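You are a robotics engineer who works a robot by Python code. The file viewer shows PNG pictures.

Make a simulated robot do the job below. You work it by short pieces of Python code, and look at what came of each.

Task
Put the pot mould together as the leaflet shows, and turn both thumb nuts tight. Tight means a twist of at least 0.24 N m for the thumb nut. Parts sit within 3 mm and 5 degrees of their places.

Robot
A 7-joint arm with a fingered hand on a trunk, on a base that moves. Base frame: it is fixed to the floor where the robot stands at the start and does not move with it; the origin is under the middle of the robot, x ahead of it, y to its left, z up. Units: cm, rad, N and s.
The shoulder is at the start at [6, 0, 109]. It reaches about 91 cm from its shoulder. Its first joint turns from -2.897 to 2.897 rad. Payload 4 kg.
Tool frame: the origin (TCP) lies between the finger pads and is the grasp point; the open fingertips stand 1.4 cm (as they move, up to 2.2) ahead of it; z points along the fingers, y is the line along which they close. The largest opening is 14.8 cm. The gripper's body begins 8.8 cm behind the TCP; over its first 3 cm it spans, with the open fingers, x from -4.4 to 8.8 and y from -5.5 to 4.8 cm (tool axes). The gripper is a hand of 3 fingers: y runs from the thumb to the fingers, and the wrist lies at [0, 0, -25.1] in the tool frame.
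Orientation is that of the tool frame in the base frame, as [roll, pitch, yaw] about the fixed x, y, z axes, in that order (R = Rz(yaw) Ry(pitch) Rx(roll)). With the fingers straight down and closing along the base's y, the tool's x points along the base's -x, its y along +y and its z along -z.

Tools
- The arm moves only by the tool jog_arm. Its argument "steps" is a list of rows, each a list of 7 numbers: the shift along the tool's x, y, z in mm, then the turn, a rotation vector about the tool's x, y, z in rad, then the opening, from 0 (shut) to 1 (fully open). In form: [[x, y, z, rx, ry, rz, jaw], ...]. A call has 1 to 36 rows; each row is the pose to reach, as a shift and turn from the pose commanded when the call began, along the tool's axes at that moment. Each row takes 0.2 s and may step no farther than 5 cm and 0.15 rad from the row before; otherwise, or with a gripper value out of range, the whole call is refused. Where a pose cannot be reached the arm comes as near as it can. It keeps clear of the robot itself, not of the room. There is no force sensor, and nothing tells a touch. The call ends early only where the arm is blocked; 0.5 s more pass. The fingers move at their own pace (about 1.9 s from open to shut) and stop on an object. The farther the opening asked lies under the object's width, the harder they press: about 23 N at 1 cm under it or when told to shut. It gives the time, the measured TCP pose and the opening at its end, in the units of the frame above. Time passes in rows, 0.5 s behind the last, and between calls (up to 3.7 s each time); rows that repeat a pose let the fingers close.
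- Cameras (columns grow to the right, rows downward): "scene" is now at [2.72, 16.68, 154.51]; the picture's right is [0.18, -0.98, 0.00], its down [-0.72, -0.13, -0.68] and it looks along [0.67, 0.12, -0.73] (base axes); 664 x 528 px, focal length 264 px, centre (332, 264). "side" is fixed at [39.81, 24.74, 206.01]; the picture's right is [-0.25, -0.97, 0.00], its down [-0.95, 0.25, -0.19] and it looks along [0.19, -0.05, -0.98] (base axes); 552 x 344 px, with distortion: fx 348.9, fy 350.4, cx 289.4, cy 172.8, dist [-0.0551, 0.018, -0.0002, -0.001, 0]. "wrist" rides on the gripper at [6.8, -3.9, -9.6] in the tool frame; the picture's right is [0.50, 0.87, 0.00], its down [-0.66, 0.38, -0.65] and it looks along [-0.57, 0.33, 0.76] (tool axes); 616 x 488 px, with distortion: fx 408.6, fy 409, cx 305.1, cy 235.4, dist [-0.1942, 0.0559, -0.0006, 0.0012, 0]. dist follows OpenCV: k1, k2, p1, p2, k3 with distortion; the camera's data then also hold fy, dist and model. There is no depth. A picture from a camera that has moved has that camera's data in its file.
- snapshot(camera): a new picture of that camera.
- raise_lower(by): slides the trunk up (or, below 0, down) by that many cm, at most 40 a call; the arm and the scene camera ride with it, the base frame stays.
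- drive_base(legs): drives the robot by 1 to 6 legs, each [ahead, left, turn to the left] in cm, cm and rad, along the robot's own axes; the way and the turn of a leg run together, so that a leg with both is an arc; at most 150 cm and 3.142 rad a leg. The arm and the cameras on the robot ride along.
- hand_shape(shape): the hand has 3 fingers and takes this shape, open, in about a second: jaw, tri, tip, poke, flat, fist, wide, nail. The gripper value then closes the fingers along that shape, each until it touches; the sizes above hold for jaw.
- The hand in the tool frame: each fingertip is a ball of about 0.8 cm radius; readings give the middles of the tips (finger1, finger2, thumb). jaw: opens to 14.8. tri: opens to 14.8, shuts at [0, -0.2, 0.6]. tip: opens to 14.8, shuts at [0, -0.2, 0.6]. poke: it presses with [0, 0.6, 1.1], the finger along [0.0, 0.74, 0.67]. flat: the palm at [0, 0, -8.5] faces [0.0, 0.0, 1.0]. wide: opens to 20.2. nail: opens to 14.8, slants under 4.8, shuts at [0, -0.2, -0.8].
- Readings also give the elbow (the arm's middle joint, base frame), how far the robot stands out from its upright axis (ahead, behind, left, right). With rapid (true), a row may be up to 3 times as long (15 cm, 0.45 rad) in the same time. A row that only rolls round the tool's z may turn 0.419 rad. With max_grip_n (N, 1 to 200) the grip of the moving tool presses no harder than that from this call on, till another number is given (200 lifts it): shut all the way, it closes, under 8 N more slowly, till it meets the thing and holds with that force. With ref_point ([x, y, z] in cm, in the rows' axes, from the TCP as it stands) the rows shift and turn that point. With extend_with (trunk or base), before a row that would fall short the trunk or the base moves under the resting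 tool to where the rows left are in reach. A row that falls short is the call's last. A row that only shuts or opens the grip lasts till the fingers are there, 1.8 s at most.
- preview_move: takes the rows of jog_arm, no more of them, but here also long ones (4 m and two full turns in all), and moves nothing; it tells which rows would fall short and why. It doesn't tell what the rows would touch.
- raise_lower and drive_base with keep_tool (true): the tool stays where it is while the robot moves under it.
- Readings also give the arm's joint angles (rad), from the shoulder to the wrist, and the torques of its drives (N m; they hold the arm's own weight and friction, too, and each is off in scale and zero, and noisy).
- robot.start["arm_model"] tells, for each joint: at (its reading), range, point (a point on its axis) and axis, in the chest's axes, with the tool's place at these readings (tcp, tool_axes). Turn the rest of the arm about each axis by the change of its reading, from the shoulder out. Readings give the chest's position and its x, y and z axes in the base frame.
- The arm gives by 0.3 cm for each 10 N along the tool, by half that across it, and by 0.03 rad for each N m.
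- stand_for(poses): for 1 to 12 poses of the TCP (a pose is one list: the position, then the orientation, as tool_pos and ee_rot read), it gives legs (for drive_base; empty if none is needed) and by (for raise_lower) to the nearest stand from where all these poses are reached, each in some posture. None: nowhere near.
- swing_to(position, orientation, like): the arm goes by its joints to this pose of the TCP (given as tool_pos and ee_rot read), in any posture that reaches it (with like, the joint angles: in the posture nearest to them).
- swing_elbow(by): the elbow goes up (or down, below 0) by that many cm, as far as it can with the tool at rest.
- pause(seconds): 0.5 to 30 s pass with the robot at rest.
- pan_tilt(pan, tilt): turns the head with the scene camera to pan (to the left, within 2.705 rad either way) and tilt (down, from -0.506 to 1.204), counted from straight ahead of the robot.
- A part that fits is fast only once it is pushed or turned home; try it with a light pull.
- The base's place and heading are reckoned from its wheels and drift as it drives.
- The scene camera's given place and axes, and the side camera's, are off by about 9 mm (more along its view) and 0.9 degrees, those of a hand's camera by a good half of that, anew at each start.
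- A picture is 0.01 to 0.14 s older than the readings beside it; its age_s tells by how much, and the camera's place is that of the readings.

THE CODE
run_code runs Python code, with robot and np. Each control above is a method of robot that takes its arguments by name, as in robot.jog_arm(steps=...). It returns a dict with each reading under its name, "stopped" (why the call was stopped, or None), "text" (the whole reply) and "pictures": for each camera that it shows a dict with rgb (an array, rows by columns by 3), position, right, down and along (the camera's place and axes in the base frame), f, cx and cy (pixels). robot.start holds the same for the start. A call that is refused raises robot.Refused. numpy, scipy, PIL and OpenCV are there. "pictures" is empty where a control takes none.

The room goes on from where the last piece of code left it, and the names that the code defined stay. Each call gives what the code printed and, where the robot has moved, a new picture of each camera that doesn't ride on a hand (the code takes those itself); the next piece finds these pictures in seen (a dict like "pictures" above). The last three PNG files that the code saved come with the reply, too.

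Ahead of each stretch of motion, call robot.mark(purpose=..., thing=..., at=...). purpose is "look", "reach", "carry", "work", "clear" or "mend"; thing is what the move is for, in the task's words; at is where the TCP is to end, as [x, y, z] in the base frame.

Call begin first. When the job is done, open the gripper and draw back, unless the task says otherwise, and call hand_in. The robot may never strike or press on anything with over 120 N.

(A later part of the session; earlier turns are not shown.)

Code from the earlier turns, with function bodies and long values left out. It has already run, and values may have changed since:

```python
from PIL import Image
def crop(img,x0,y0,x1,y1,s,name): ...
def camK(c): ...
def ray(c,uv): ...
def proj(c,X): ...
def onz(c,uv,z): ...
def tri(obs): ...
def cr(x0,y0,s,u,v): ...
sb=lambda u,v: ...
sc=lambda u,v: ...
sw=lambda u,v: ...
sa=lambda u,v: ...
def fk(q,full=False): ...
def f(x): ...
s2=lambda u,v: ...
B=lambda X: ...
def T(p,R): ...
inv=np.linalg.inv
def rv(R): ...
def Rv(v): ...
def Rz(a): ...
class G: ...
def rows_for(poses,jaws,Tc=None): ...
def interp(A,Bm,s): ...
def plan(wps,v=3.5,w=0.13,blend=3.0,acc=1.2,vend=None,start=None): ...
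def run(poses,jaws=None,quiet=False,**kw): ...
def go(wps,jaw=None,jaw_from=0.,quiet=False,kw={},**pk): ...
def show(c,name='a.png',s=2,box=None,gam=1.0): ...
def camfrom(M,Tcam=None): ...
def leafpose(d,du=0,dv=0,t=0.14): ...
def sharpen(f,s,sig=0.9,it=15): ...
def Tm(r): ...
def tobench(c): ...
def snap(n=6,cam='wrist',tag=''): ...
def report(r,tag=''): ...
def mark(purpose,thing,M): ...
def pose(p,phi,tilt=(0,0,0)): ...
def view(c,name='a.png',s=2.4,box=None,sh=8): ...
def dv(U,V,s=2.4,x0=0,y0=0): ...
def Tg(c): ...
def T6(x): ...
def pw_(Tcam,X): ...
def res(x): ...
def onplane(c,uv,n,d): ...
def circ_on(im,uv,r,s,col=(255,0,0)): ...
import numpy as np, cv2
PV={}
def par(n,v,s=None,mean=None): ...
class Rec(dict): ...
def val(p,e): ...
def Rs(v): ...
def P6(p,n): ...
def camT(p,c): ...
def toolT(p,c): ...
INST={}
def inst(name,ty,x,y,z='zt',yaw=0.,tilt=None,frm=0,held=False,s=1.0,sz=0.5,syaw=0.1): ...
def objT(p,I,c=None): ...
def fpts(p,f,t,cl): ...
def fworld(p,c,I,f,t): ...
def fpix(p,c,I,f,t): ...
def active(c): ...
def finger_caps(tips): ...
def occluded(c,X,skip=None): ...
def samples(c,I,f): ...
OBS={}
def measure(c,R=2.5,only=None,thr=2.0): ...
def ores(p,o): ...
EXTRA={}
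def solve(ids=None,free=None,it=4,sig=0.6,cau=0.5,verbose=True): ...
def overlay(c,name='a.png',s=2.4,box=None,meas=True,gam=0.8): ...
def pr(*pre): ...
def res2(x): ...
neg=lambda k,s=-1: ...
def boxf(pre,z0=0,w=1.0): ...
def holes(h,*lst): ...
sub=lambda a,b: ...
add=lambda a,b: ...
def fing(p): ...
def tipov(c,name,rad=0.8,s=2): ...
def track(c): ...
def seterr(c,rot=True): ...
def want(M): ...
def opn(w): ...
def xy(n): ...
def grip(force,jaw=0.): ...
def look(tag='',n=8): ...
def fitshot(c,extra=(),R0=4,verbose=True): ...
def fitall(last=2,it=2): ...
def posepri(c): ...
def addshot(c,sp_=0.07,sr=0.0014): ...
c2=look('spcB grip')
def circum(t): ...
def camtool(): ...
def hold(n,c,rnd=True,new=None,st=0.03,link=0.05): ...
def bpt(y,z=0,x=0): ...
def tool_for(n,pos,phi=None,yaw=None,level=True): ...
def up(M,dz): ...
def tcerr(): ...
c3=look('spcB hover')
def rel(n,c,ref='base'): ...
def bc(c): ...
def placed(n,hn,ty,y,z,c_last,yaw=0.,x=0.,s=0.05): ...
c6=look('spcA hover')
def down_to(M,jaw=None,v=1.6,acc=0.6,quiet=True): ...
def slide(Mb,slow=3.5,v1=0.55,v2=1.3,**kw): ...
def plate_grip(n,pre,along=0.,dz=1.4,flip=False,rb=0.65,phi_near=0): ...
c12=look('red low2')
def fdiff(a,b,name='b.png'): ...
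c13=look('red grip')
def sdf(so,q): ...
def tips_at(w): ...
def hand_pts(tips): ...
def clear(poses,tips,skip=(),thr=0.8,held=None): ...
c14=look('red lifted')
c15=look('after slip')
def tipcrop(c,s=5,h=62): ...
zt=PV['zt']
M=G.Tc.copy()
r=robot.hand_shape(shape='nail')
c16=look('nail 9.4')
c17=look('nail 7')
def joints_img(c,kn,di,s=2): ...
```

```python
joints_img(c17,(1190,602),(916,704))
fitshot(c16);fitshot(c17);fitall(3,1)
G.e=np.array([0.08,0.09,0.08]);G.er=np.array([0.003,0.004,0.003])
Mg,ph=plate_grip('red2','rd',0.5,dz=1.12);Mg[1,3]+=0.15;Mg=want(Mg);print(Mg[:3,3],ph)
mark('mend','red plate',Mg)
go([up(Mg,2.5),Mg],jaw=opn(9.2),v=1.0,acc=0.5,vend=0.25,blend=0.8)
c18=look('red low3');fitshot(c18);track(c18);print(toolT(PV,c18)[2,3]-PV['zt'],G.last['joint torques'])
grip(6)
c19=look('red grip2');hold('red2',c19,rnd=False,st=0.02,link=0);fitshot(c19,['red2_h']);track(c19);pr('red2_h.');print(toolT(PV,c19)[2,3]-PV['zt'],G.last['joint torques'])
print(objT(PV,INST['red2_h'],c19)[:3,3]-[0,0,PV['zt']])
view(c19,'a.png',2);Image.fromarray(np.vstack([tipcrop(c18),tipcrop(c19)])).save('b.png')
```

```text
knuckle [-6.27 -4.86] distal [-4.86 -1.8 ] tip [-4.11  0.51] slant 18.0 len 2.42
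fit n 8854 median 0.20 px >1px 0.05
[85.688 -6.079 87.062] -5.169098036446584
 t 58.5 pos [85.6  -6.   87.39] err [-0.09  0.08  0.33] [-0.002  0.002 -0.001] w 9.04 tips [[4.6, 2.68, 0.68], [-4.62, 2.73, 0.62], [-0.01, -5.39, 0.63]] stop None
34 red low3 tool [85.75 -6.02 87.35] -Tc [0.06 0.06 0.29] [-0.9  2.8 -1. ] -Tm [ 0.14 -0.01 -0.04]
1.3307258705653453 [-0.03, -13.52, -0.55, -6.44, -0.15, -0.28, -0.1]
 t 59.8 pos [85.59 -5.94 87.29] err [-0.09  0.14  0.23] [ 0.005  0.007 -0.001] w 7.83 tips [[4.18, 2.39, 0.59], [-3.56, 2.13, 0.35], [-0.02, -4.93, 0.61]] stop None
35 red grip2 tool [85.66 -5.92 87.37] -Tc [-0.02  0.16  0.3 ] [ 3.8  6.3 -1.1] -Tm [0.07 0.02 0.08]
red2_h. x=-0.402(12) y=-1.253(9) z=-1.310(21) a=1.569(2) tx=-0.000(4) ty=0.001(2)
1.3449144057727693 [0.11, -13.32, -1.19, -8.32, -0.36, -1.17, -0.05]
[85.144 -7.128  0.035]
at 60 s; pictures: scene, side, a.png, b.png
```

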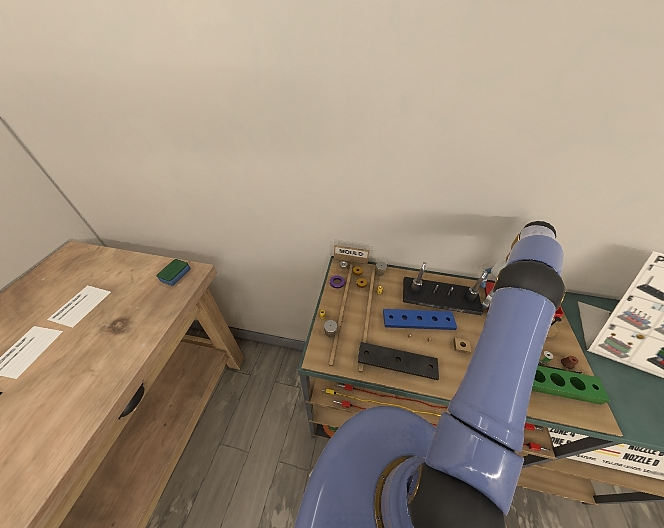

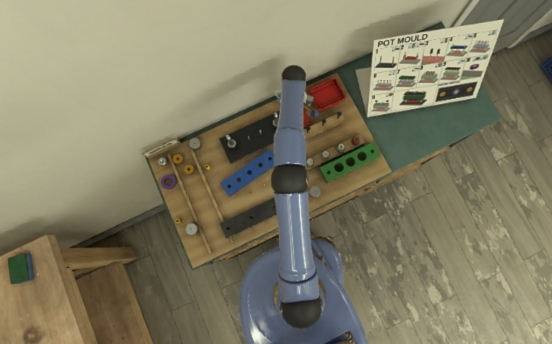

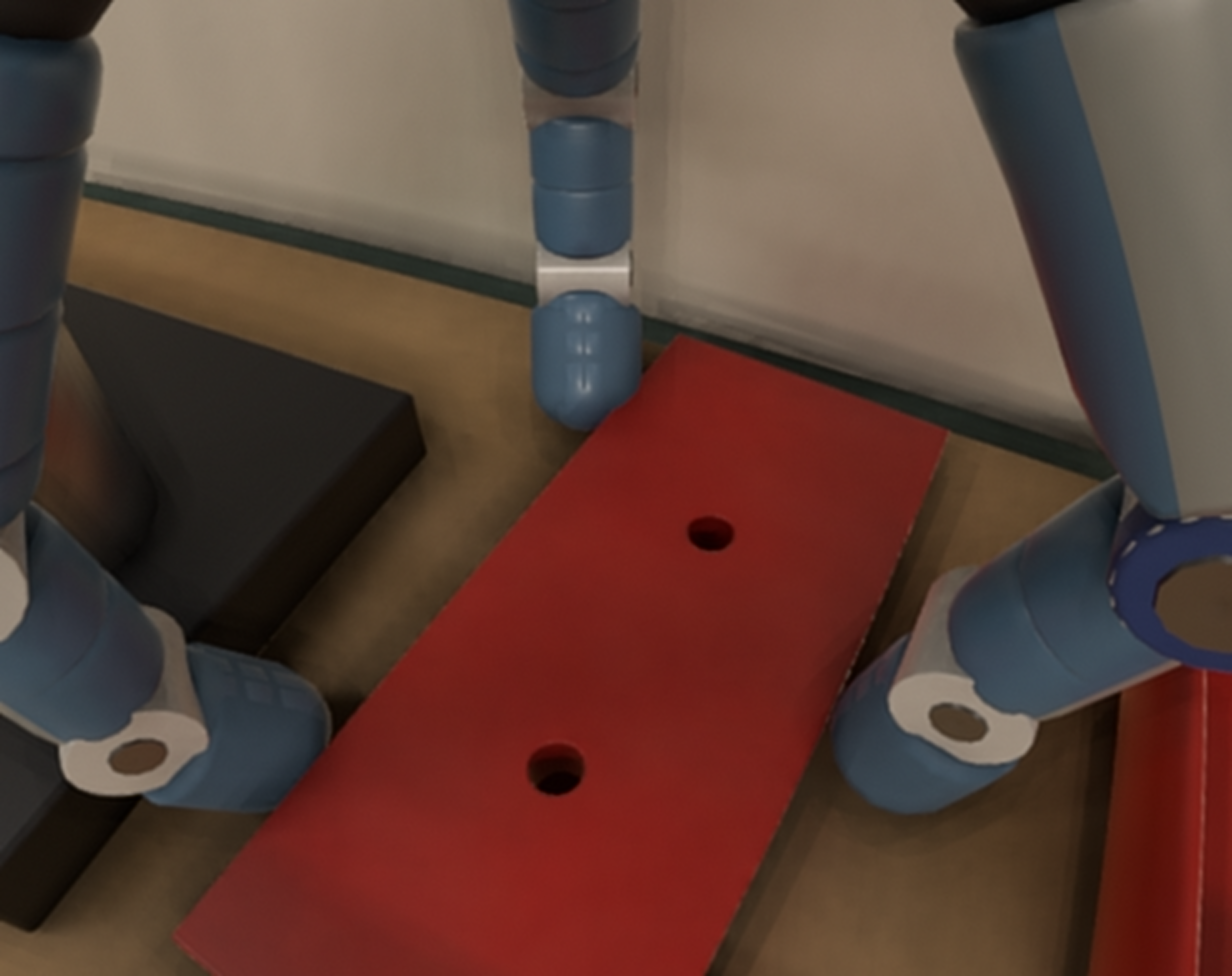

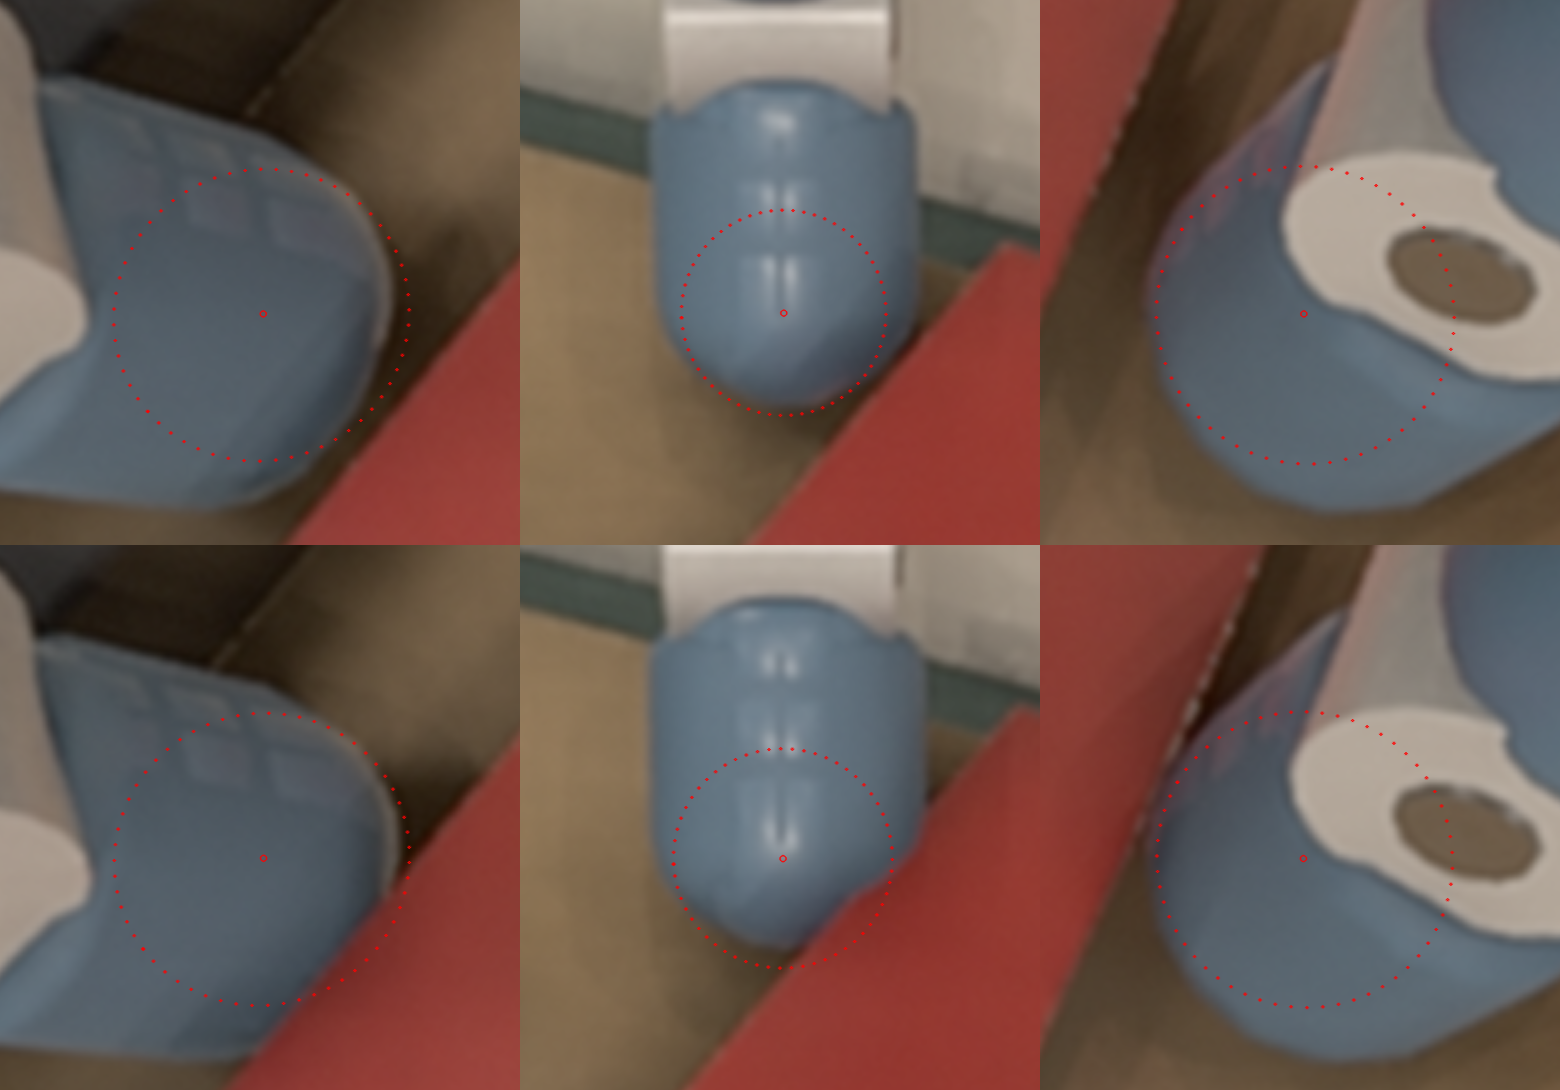

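```python
def step_look(dz,hn,name=None,**kw):
    run([up(G.Tc,dz)],**kw)
    c=look('step',4);prev=[k for k,I in INST.items() if I['held'] and I['to']>10**8][-1]
    J=hold(prev,c,rnd=False,new=hn+str(c['id']),st=0.1);n=J['name'];fitshot(c,[n],R0=6);M=objT(PV,J,c)
    print('  tool h %.2f'%(toolT(PV,c)[2,3]-PV['zt']),'part h %.2f'%(M[2,3]-PV['zt']),'in hand',np.array([PV[n+k] for k in('.x','.y','.z','.a','.tx','.ty')]),G.last['joint torques'])
    return c
c20=step_look(0.25,'red_s');view(c20,'a.png',1.6)
c21=step_look(0.15,'red_s');view(c21,'b.png',1.6)
```

```text
t 60.5 pos [85.79 -5.86 87.31] err [ 0.11  0.22 -0.  ] [ 0.001  0.003 -0.001] w 7.18 tips [[3.39, 2.26, 0.44], [-2.83, 1.85, -0.05], [0.02, -4.75, 0.61]] stop None
  tool h 1.29 part h 0.02 in hand [-0.494 -1.246 -1.272  1.555 -0.001  0.004] [-0.22, -15.32, -1.02, -8.15, -0.23, -0.28, -0.11]
 t 61.0 pos [85.72 -5.98 87.45] err [ 0.03  0.1  -0.01] [ 0.001  0.004 -0.001] w 7.16 tips [[3.28, 2.23, 0.47], [-2.79, 1.97, -0.09], [0.02, -4.75, 0.61]] stop None
  tool h 1.40 part h 0.11 in hand [-0.475 -1.265 -1.294  1.551 -0.006  0.009] [-0.3, -16.36, -1.04, -9.66, -0.17, -0.08, -0.06]
at 61 s; pictures: scene, side, a.png, b.png
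```

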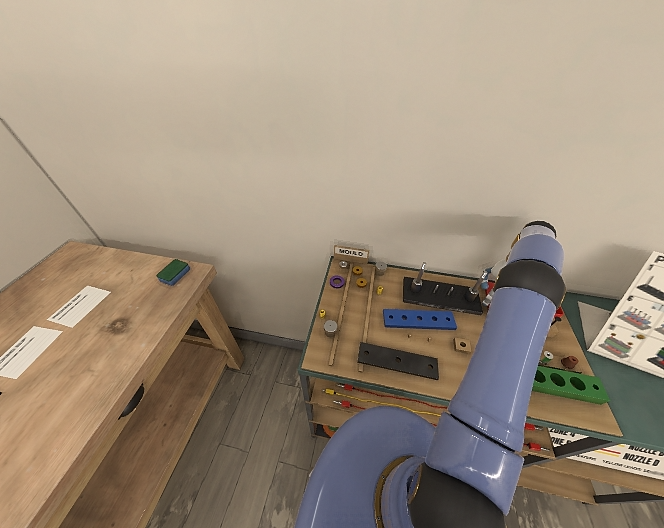

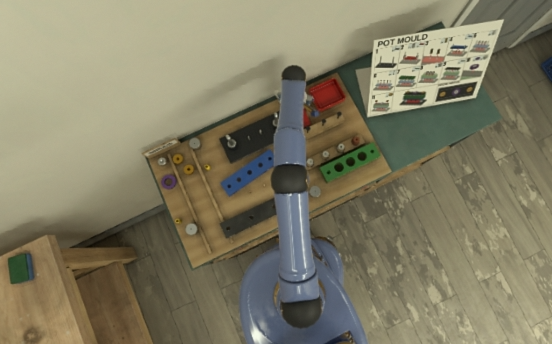

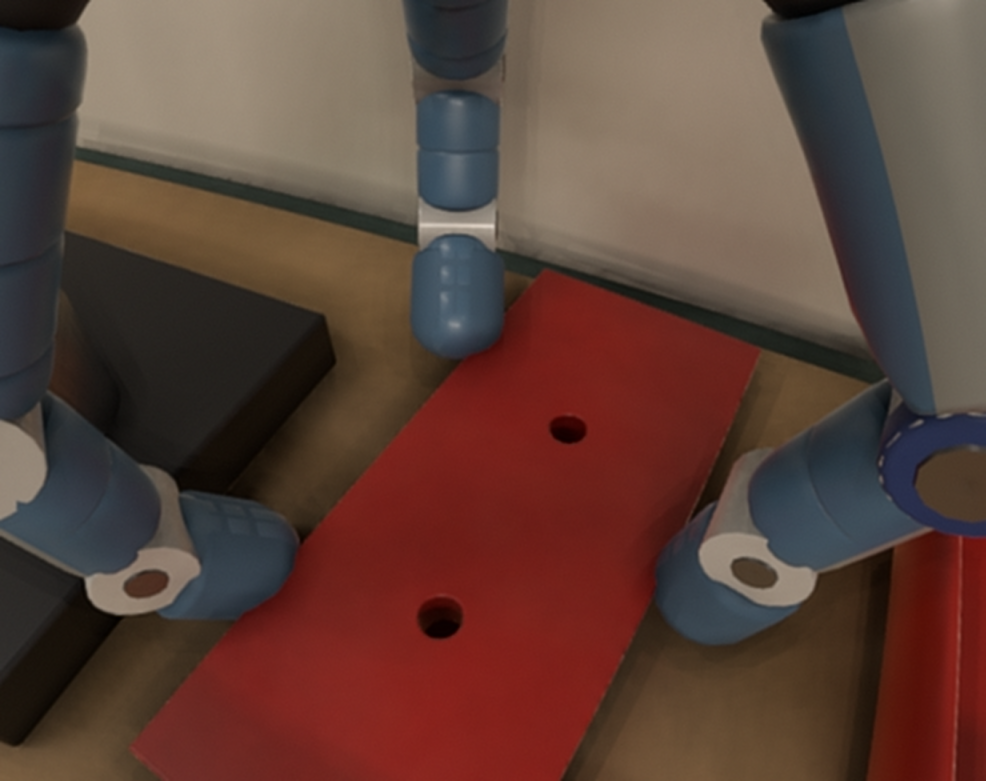

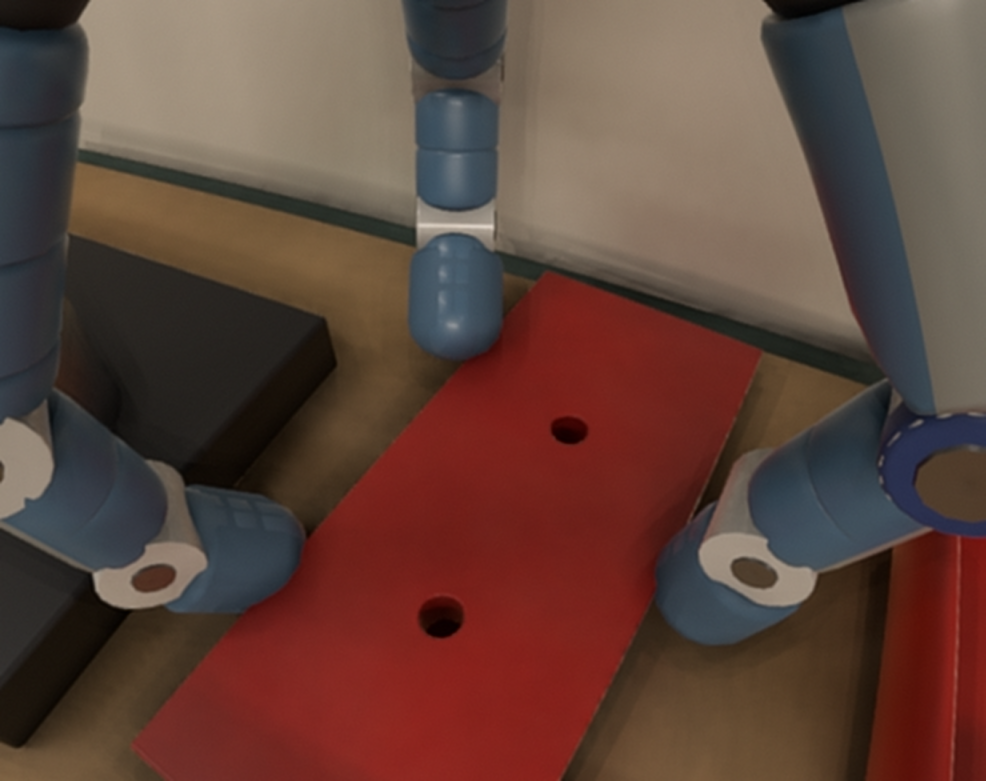

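```python
M=up(G.Tc,-0.13)
run([M,M],[G.jaw,opn(9.2)],quiet=True)
for I in INST.values():
    if I['held'] and I['to']>10**8: I['to']=c21['id']
M=G.Tc.copy();M[:3,3]=[84.8,-6.2,zt+5.2]
clear([M,M],tips_at(14.8),thr=1.5)
go([up(G.Tc,2),M],v=1.5,acc=0.7,blend=0.8,quiet=True)
r=robot.hand_shape(shape='jaw');G.last=r;G.jaw=1.0;print(r['fingertips'])
c22=look('jaw again');inst('red3','red',85.14,-7.13,yaw=1.47,frm=c22['id']);fitshot(c22,['red3'],R0=6);fitall(1,1);pr('red3.','rd_');track(c22);overlay(c22,'a.png',2,meas=False)
```

```text
clear {'thtip-tray': '1.28@0%'}
[[7.11, 4.1, 0.52], [-7.0, 3.99, 0.52], [0.0, -8.08, 0.53]]
fit n 9947 median 0.19 px >1px 0.05
red3. x=85.191(31) y=-7.194(25) a=1.456(2)
rd_ L=13.257(19) W=5.627(8) h=0.834(14) r=0.356(1)
38 jaw again tool [84.9  -6.14 91.21] -Tc [0.1  0.06 0.03] [ 0.5  1.3 -0.9] -Tm [-0.06  0.1   0.07]
at 65 s; pictures: scene, side, a.png
```

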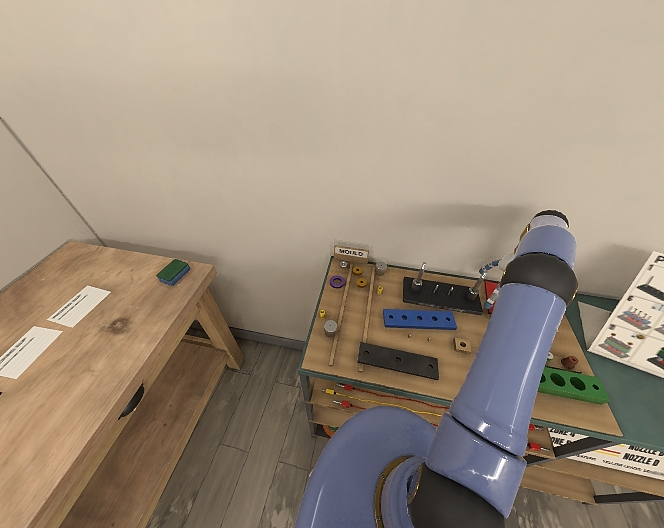

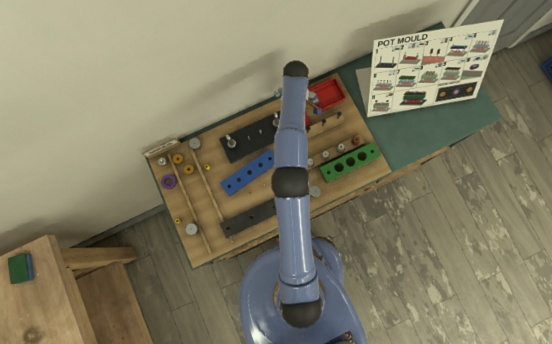

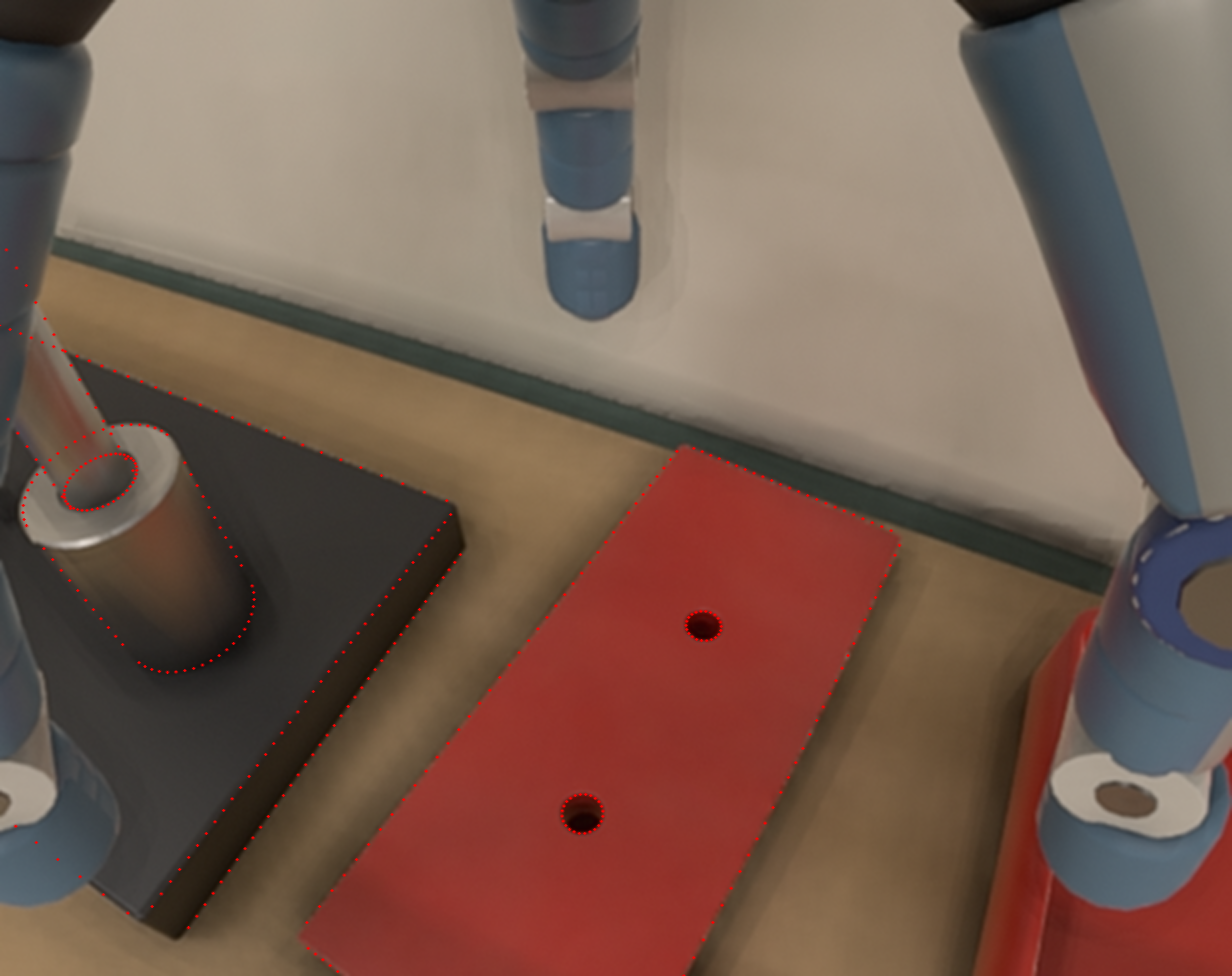

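```python
def plate_pose(n,along,off,dz,phi_near=0):
    M=objT(PV,INST[n]);a=np.degrees(np.arctan2(M[1,0],M[0,0]))-90
    a=(a-phi_near+90)%180-90+phi_near
    p=M[:3,3]+Rz(np.radians(a))@[along,off,0];p[2]=PV['zt']+dz
    return pose(p,a)
G.e=np.array([0.08,0.08,0.07]);G.er=np.array([0.001,0.003,0.0])
Mg=want(plate_pose('red3',0.5,1.33,1.29))
mark('mend','red plate',Mg)
p1,_=plan([up(Mg,2.2)],v=0.5,acc=0.4);p2,_=plan([Mg],v=0.7,acc=0.5,vend=0.2,start=p1[-1])
run(p1+p2,[opn(9.1)]*len(p1+p2))
c23=look('red low4',4);fitshot(c23);track(c23);print(toolT(PV,c23)[2,3]-PV['zt'],G.last['joint torques']);print((inv(toolT(PV,c23))@objT(PV,INST['red3']))[:3,3])
M=G.Tc@T([0,0.25,0],np.eye(3))
run([G.Tc.copy(),M,M,M],[opn(7.25)]*4,max_grip_n=10)
c24=look('red grip3',4);hold('red3',c24,rnd=False,st=0.02,link=0);fitshot(c24,['red3_h'],R0=8);fitshot(c24,['red3_h']);track(c24);pr('red3_h.');print(toolT(PV,c24)[2,3]-PV['zt'],G.last['joint torques'])
overlay(c24,'a.png',2,meas=False);Image.fromarray(np.vstack([tipcrop(c23),tipcrop(c24)])).save('b.png')
```

```text
t 67.2 pos [85.78 -6.01 87.36] err [ 0.02 -0.    0.11] [-0.     0.004  0.004] w 9.17 tips [[4.59, 2.75, 0.58], [-4.62, 2.69, 0.61], [-0.13, -5.35, 0.61]] stop None
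39 red low4 tool [85.84 -6.01 87.45] -Tc [0.08 0.   0.21] [-0.5  2.5  3.7] -Tm [0.06 0.   0.09]
1.425856861856417 [-0.09, -14.32, -0.53, -8.04, -0.15, -0.13, -0.06]
[ 0.515 -1.247  1.427]
 t 69.5 pos [85.79 -5.78 87.39] err [ 0.   -0.02  0.14] [-0.     0.004  0.004] w 7.36 tips [[3.71, 2.24, 0.61], [-3.5, 2.15, 0.65], [-0.11, -4.77, 0.52]] stop None
40 red grip3 tool [85.8  -5.78 87.39] -Tc [ 0.01 -0.02  0.14] [-0.7  1.8  3.7] -Tm [ 0.01 -0.   -0.  ]
red3_h. x=-0.511(9) y=-1.240(6) z=-1.327(14) a=1.562(1) tx=0.001(4) ty=0.001(2)
1.3594779846100948 [-0.62, -14.75, -0.11, -7.4, 0.2, -0.01, -0.12]
at 70 s; pictures: scene, side, a.png, b.png
```

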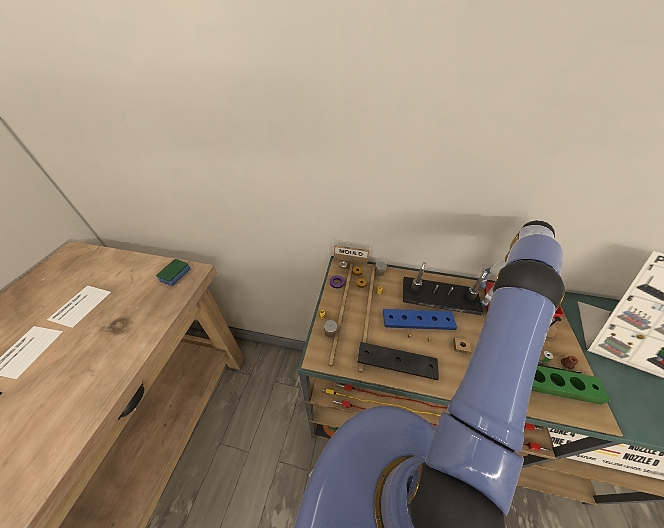

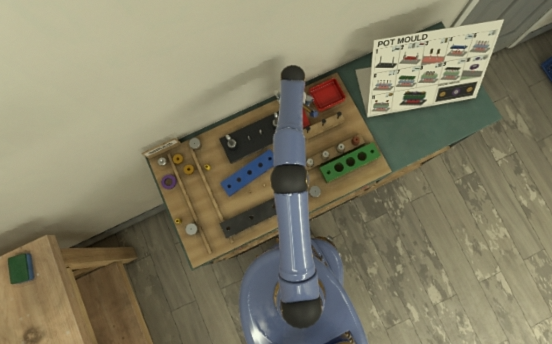

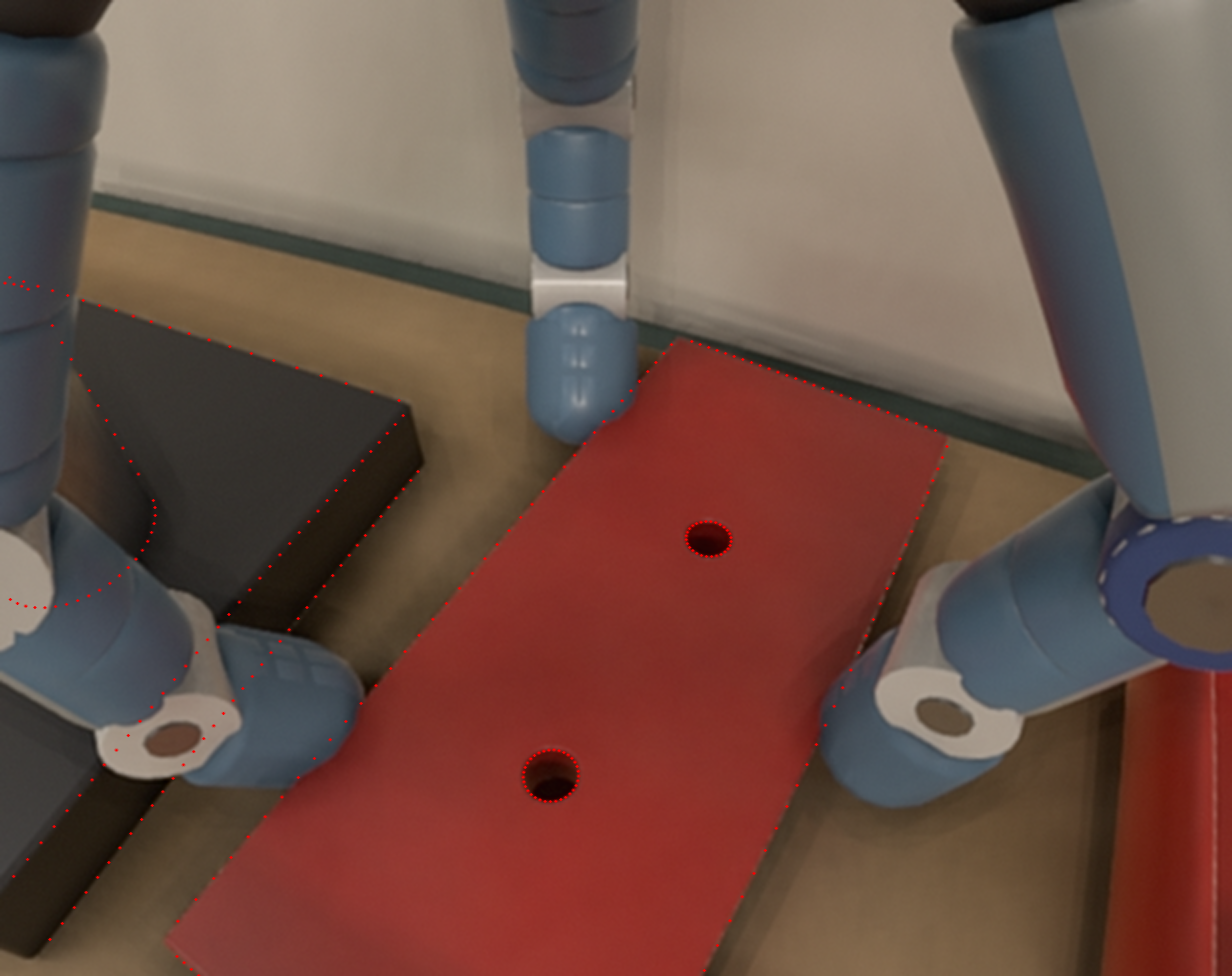

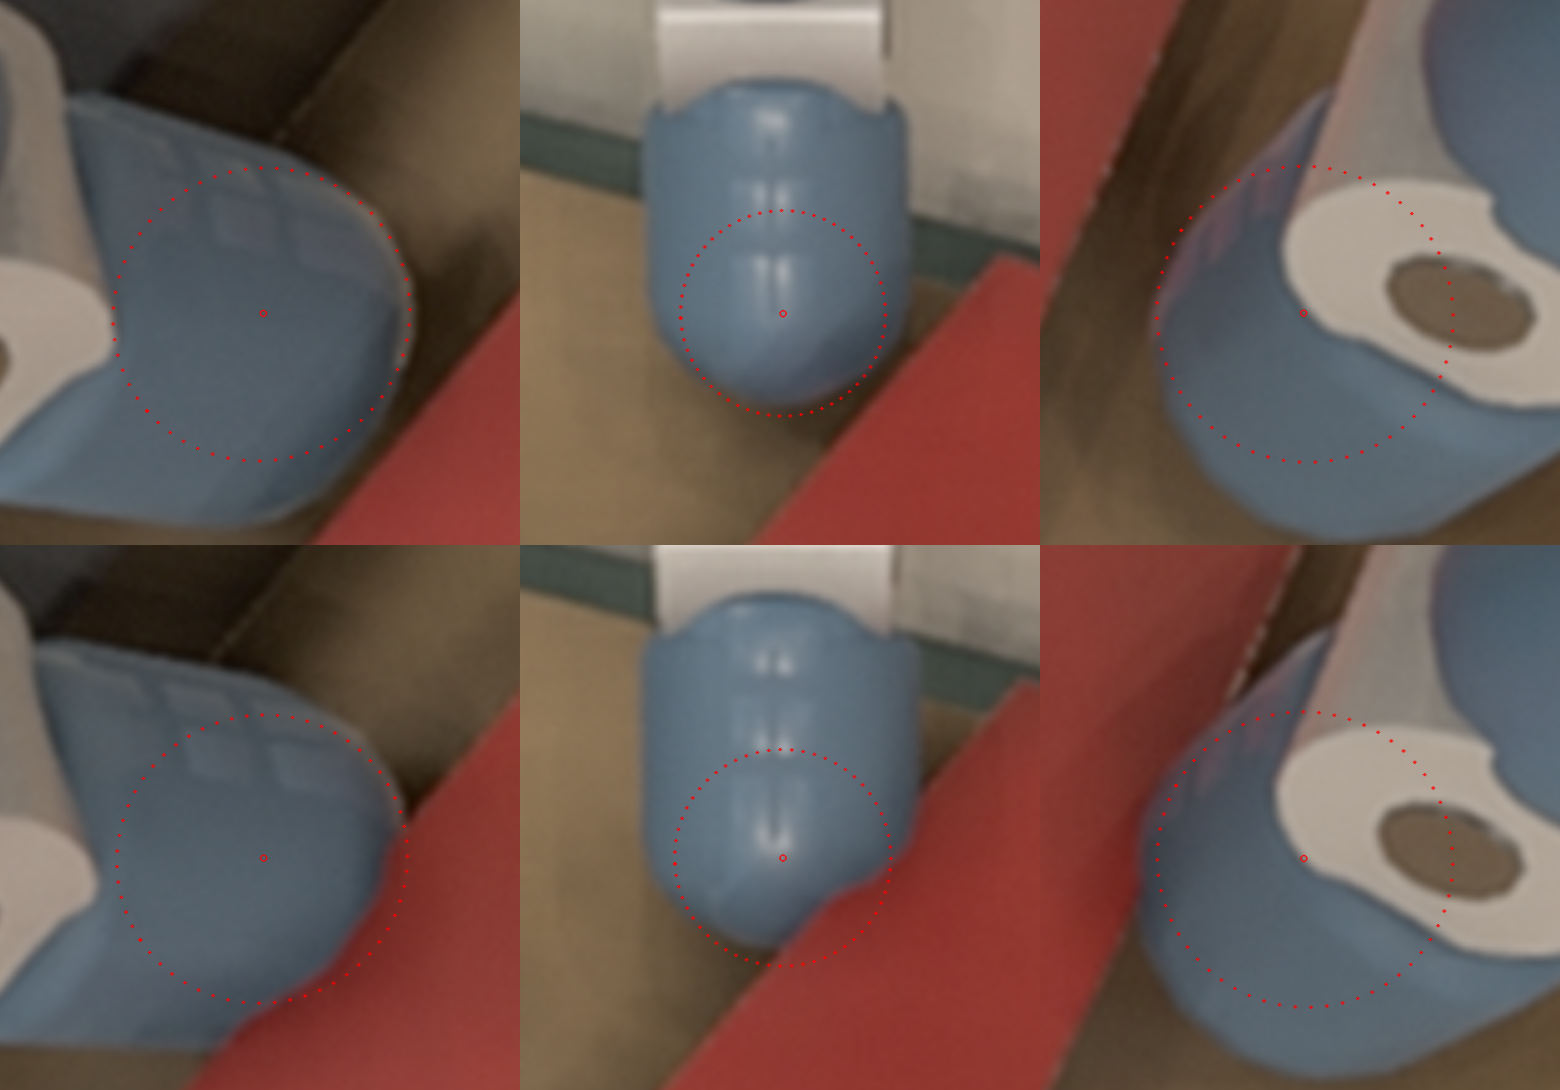

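```python
c25=step_look(0.3,'red_s');view(c25,'a.png',1.6)
if G.last['grip_width']>7.2:
    c26=step_look(0.4,'red_s');view(c26,'b.png',1.6)
```

```text
t 70.2 pos [85.87 -5.7  87.56] err [0.08 0.06 0.01] [-0.     0.004  0.004] w 7.32 tips [[3.8, 2.24, 0.63], [-3.5, 2.23, 0.57], [-0.11, -4.77, 0.52]] stop None
  tool h 1.49 part h 0.11 in hand [-0.504 -1.199 -1.38   1.559  0.002 -0.001] [-0.11, -16.58, -0.98, -9.75, -0.13, -0.09, -0.08]
 t 70.9 pos [85.81 -5.7  88.21] err [0.02 0.06 0.26] [-0.003  0.002  0.004] w 6.95 tips [[3.76, 2.13, 0.6], [-3.39, 1.96, 0.62], [0.04, -4.45, 0.56]] stop None
  tool h 2.01 part h 0.31 in hand [-0.489 -1.248 -1.703  1.557 -0.086 -0.032] [-0.78, -14.81, -0.62, -8.02, 0.01, 0.04, -0.07]
at 71 s; pictures: scene, side, a.png, b.png
```

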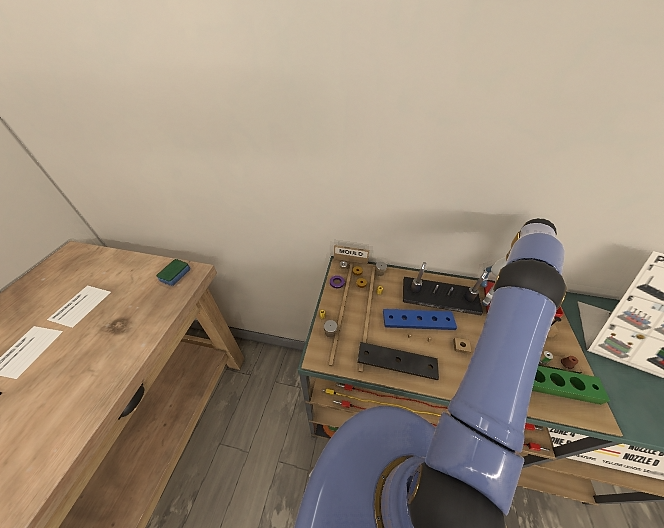

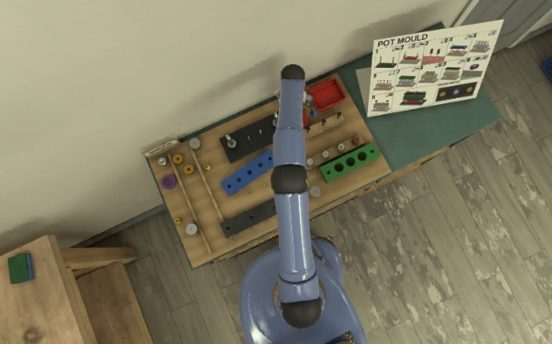

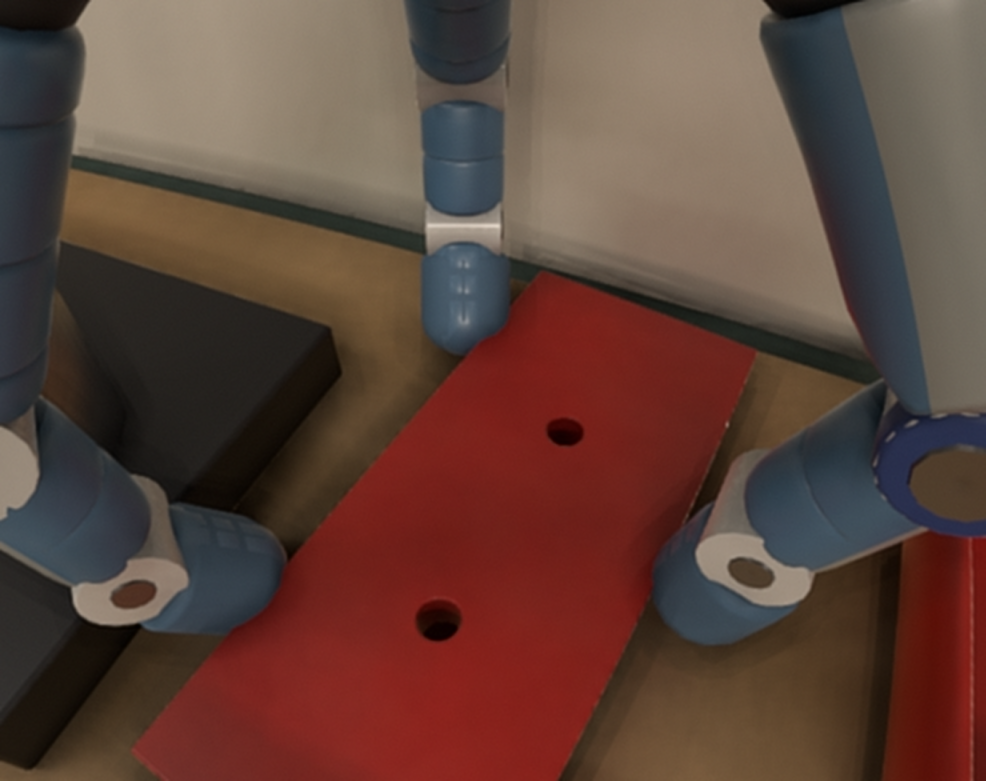

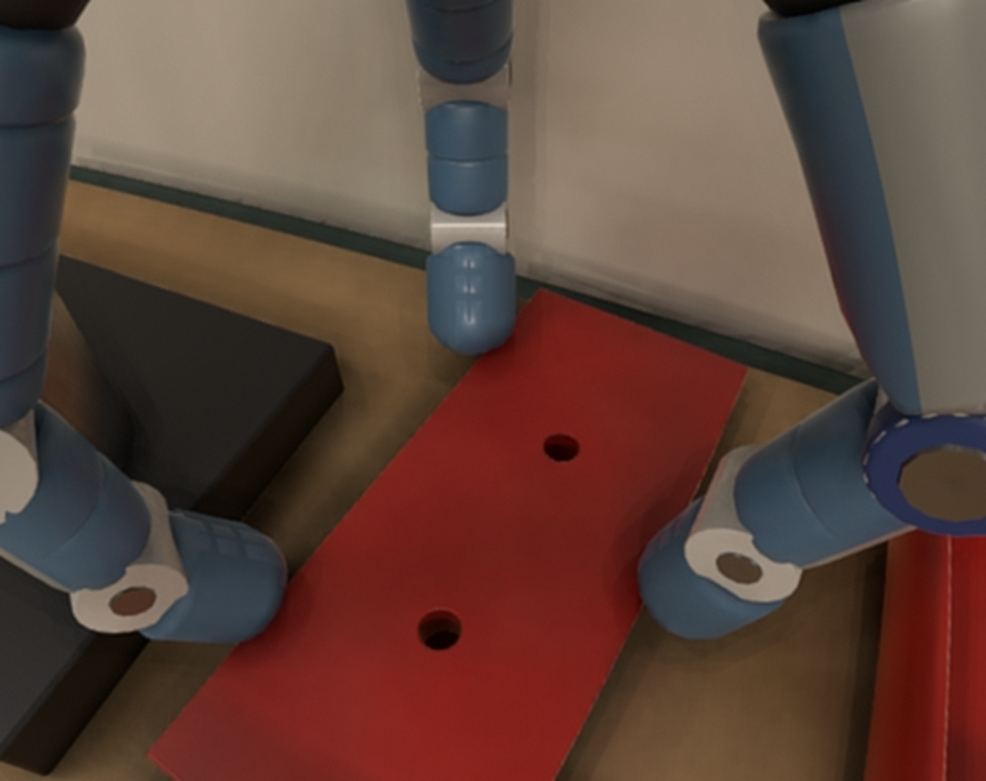

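```python
for I in INST.values():
    if I['held'] and I['to']>10**8: I['to']=c26['id']
M=up(G.Tc,-0.3);M2=up(G.Tc,-0.68)
run([M,M,M2,M2],[G.jaw,opn(8.7),opn(8.7),opn(8.7)])
c27=look('red reopen',4);inst('red4','red',85.2,-6.95,yaw=1.45,frm=c27['id']);fitshot(c27,['red4'],R0=8);fitshot(c27,['red4']);track(c27);pr('red4.')
print(toolT(PV,c27)[2,3]-PV['zt'],G.last['joint torques']);print((inv(toolT(PV,c27))@objT(PV,INST['red4']))[:3,3]);overlay(c27,'a.png',1.6,meas=False)
```

```text
t 73.3 pos [85.73 -5.75 87.47] err [-0.06  0.01  0.2 ] [-0.001  0.002  0.004] w 8.7 tips [[4.39, 2.52, 0.64], [-4.44, 2.61, 0.63], [0.01, -5.2, 0.6]] stop None
43 red reopen tool [85.8  -5.75 87.36] -Tc [0.01 0.01 0.09] [-0.9  1.   3.5] -Tm [ 0.07 -0.   -0.11]
red4. x=85.265(14) y=-6.837(9) a=1.446(1)
1.3295949349682985 [-0.08, -13.77, -0.39, -7.65, -0.1, -0.02, -0.09]
[ 0.413 -1.133  1.331]
at 73 s; pictures: scene, side, a.png
```

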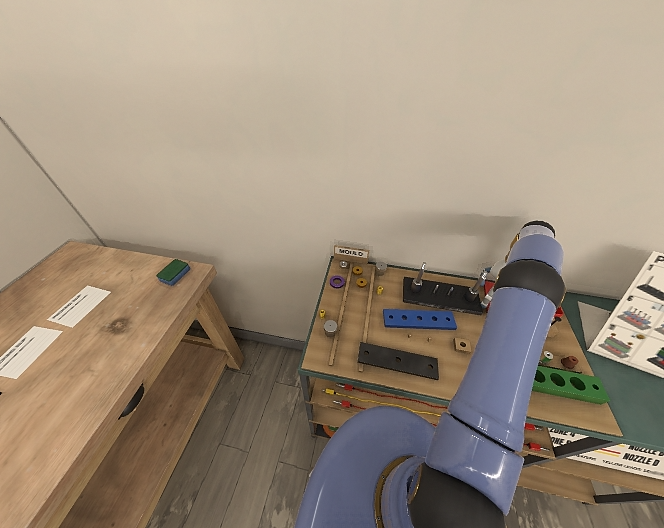

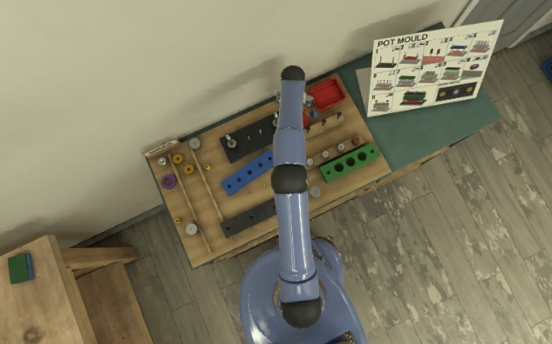

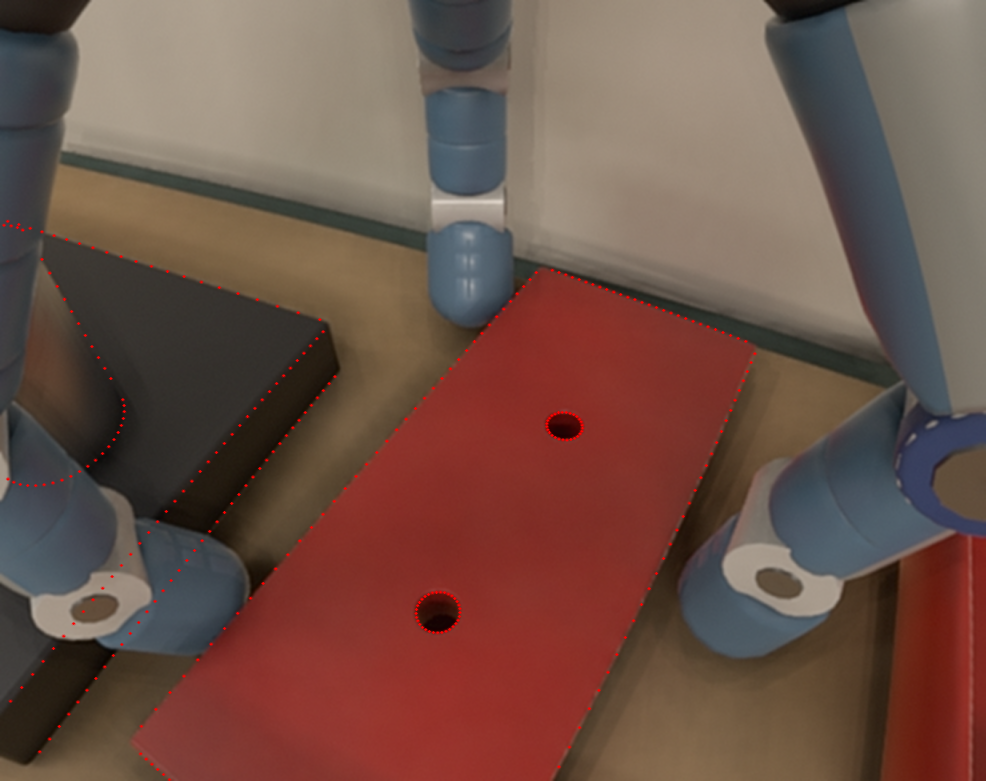

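```python
M=G.Tc@T([0,0.1,0],np.eye(3))
run([M,M],[opn(7.3)]*2,max_grip_n=10)
run([up(M,-0.3),up(M,-0.6),up(M,-0.9)])
c28=look('red pressed',4);c28['load']=True;hold('red4',c28,rnd=False,st=0.02,link=0);fitshot(c28,['red4_h'],R0=8);fitshot(c28,['red4_h']);track(c28);pr('red4_h.');print(toolT(PV,c28)[2,3]-PV['zt'],G.last['joint torques'])
overlay(c28,'a.png',2,meas=False)
```

```text
t 74.2 pos [85.65 -5.71 87.43] err [-0.15 -0.04  0.16] [0.001 0.002 0.004] w 7.44 tips [[3.72, 2.33, 0.57], [-3.66, 2.17, 0.52], [0.02, -4.61, 0.53]] stop None
 t 75.3 pos [85.83 -5.57 87.14] err [0.03 0.09 0.77] [-0.005 -0.002  0.004] w 7.18 tips [[3.39, 2.17, 0.45], [-3.31, 2.17, 0.53], [0.02, -4.61, 0.53]] stop None
44 red pressed tool [85.81 -5.62 87.23] -Tc [0.01 0.05 0.86] [-5.3 -2.2  3.2] -Tm [-0.03 -0.05  0.09]
red4_h. x=-0.401(5) y=-1.180(5) z=-1.212(10) a=1.562(1) tx=0.004(4) ty=0.007(1)
1.2022550939669543 [-0.76, -5.97, 0.0, -0.34, -0.04, 0.03, -0.06]
at 75 s; pictures: scene, side, a.png
```

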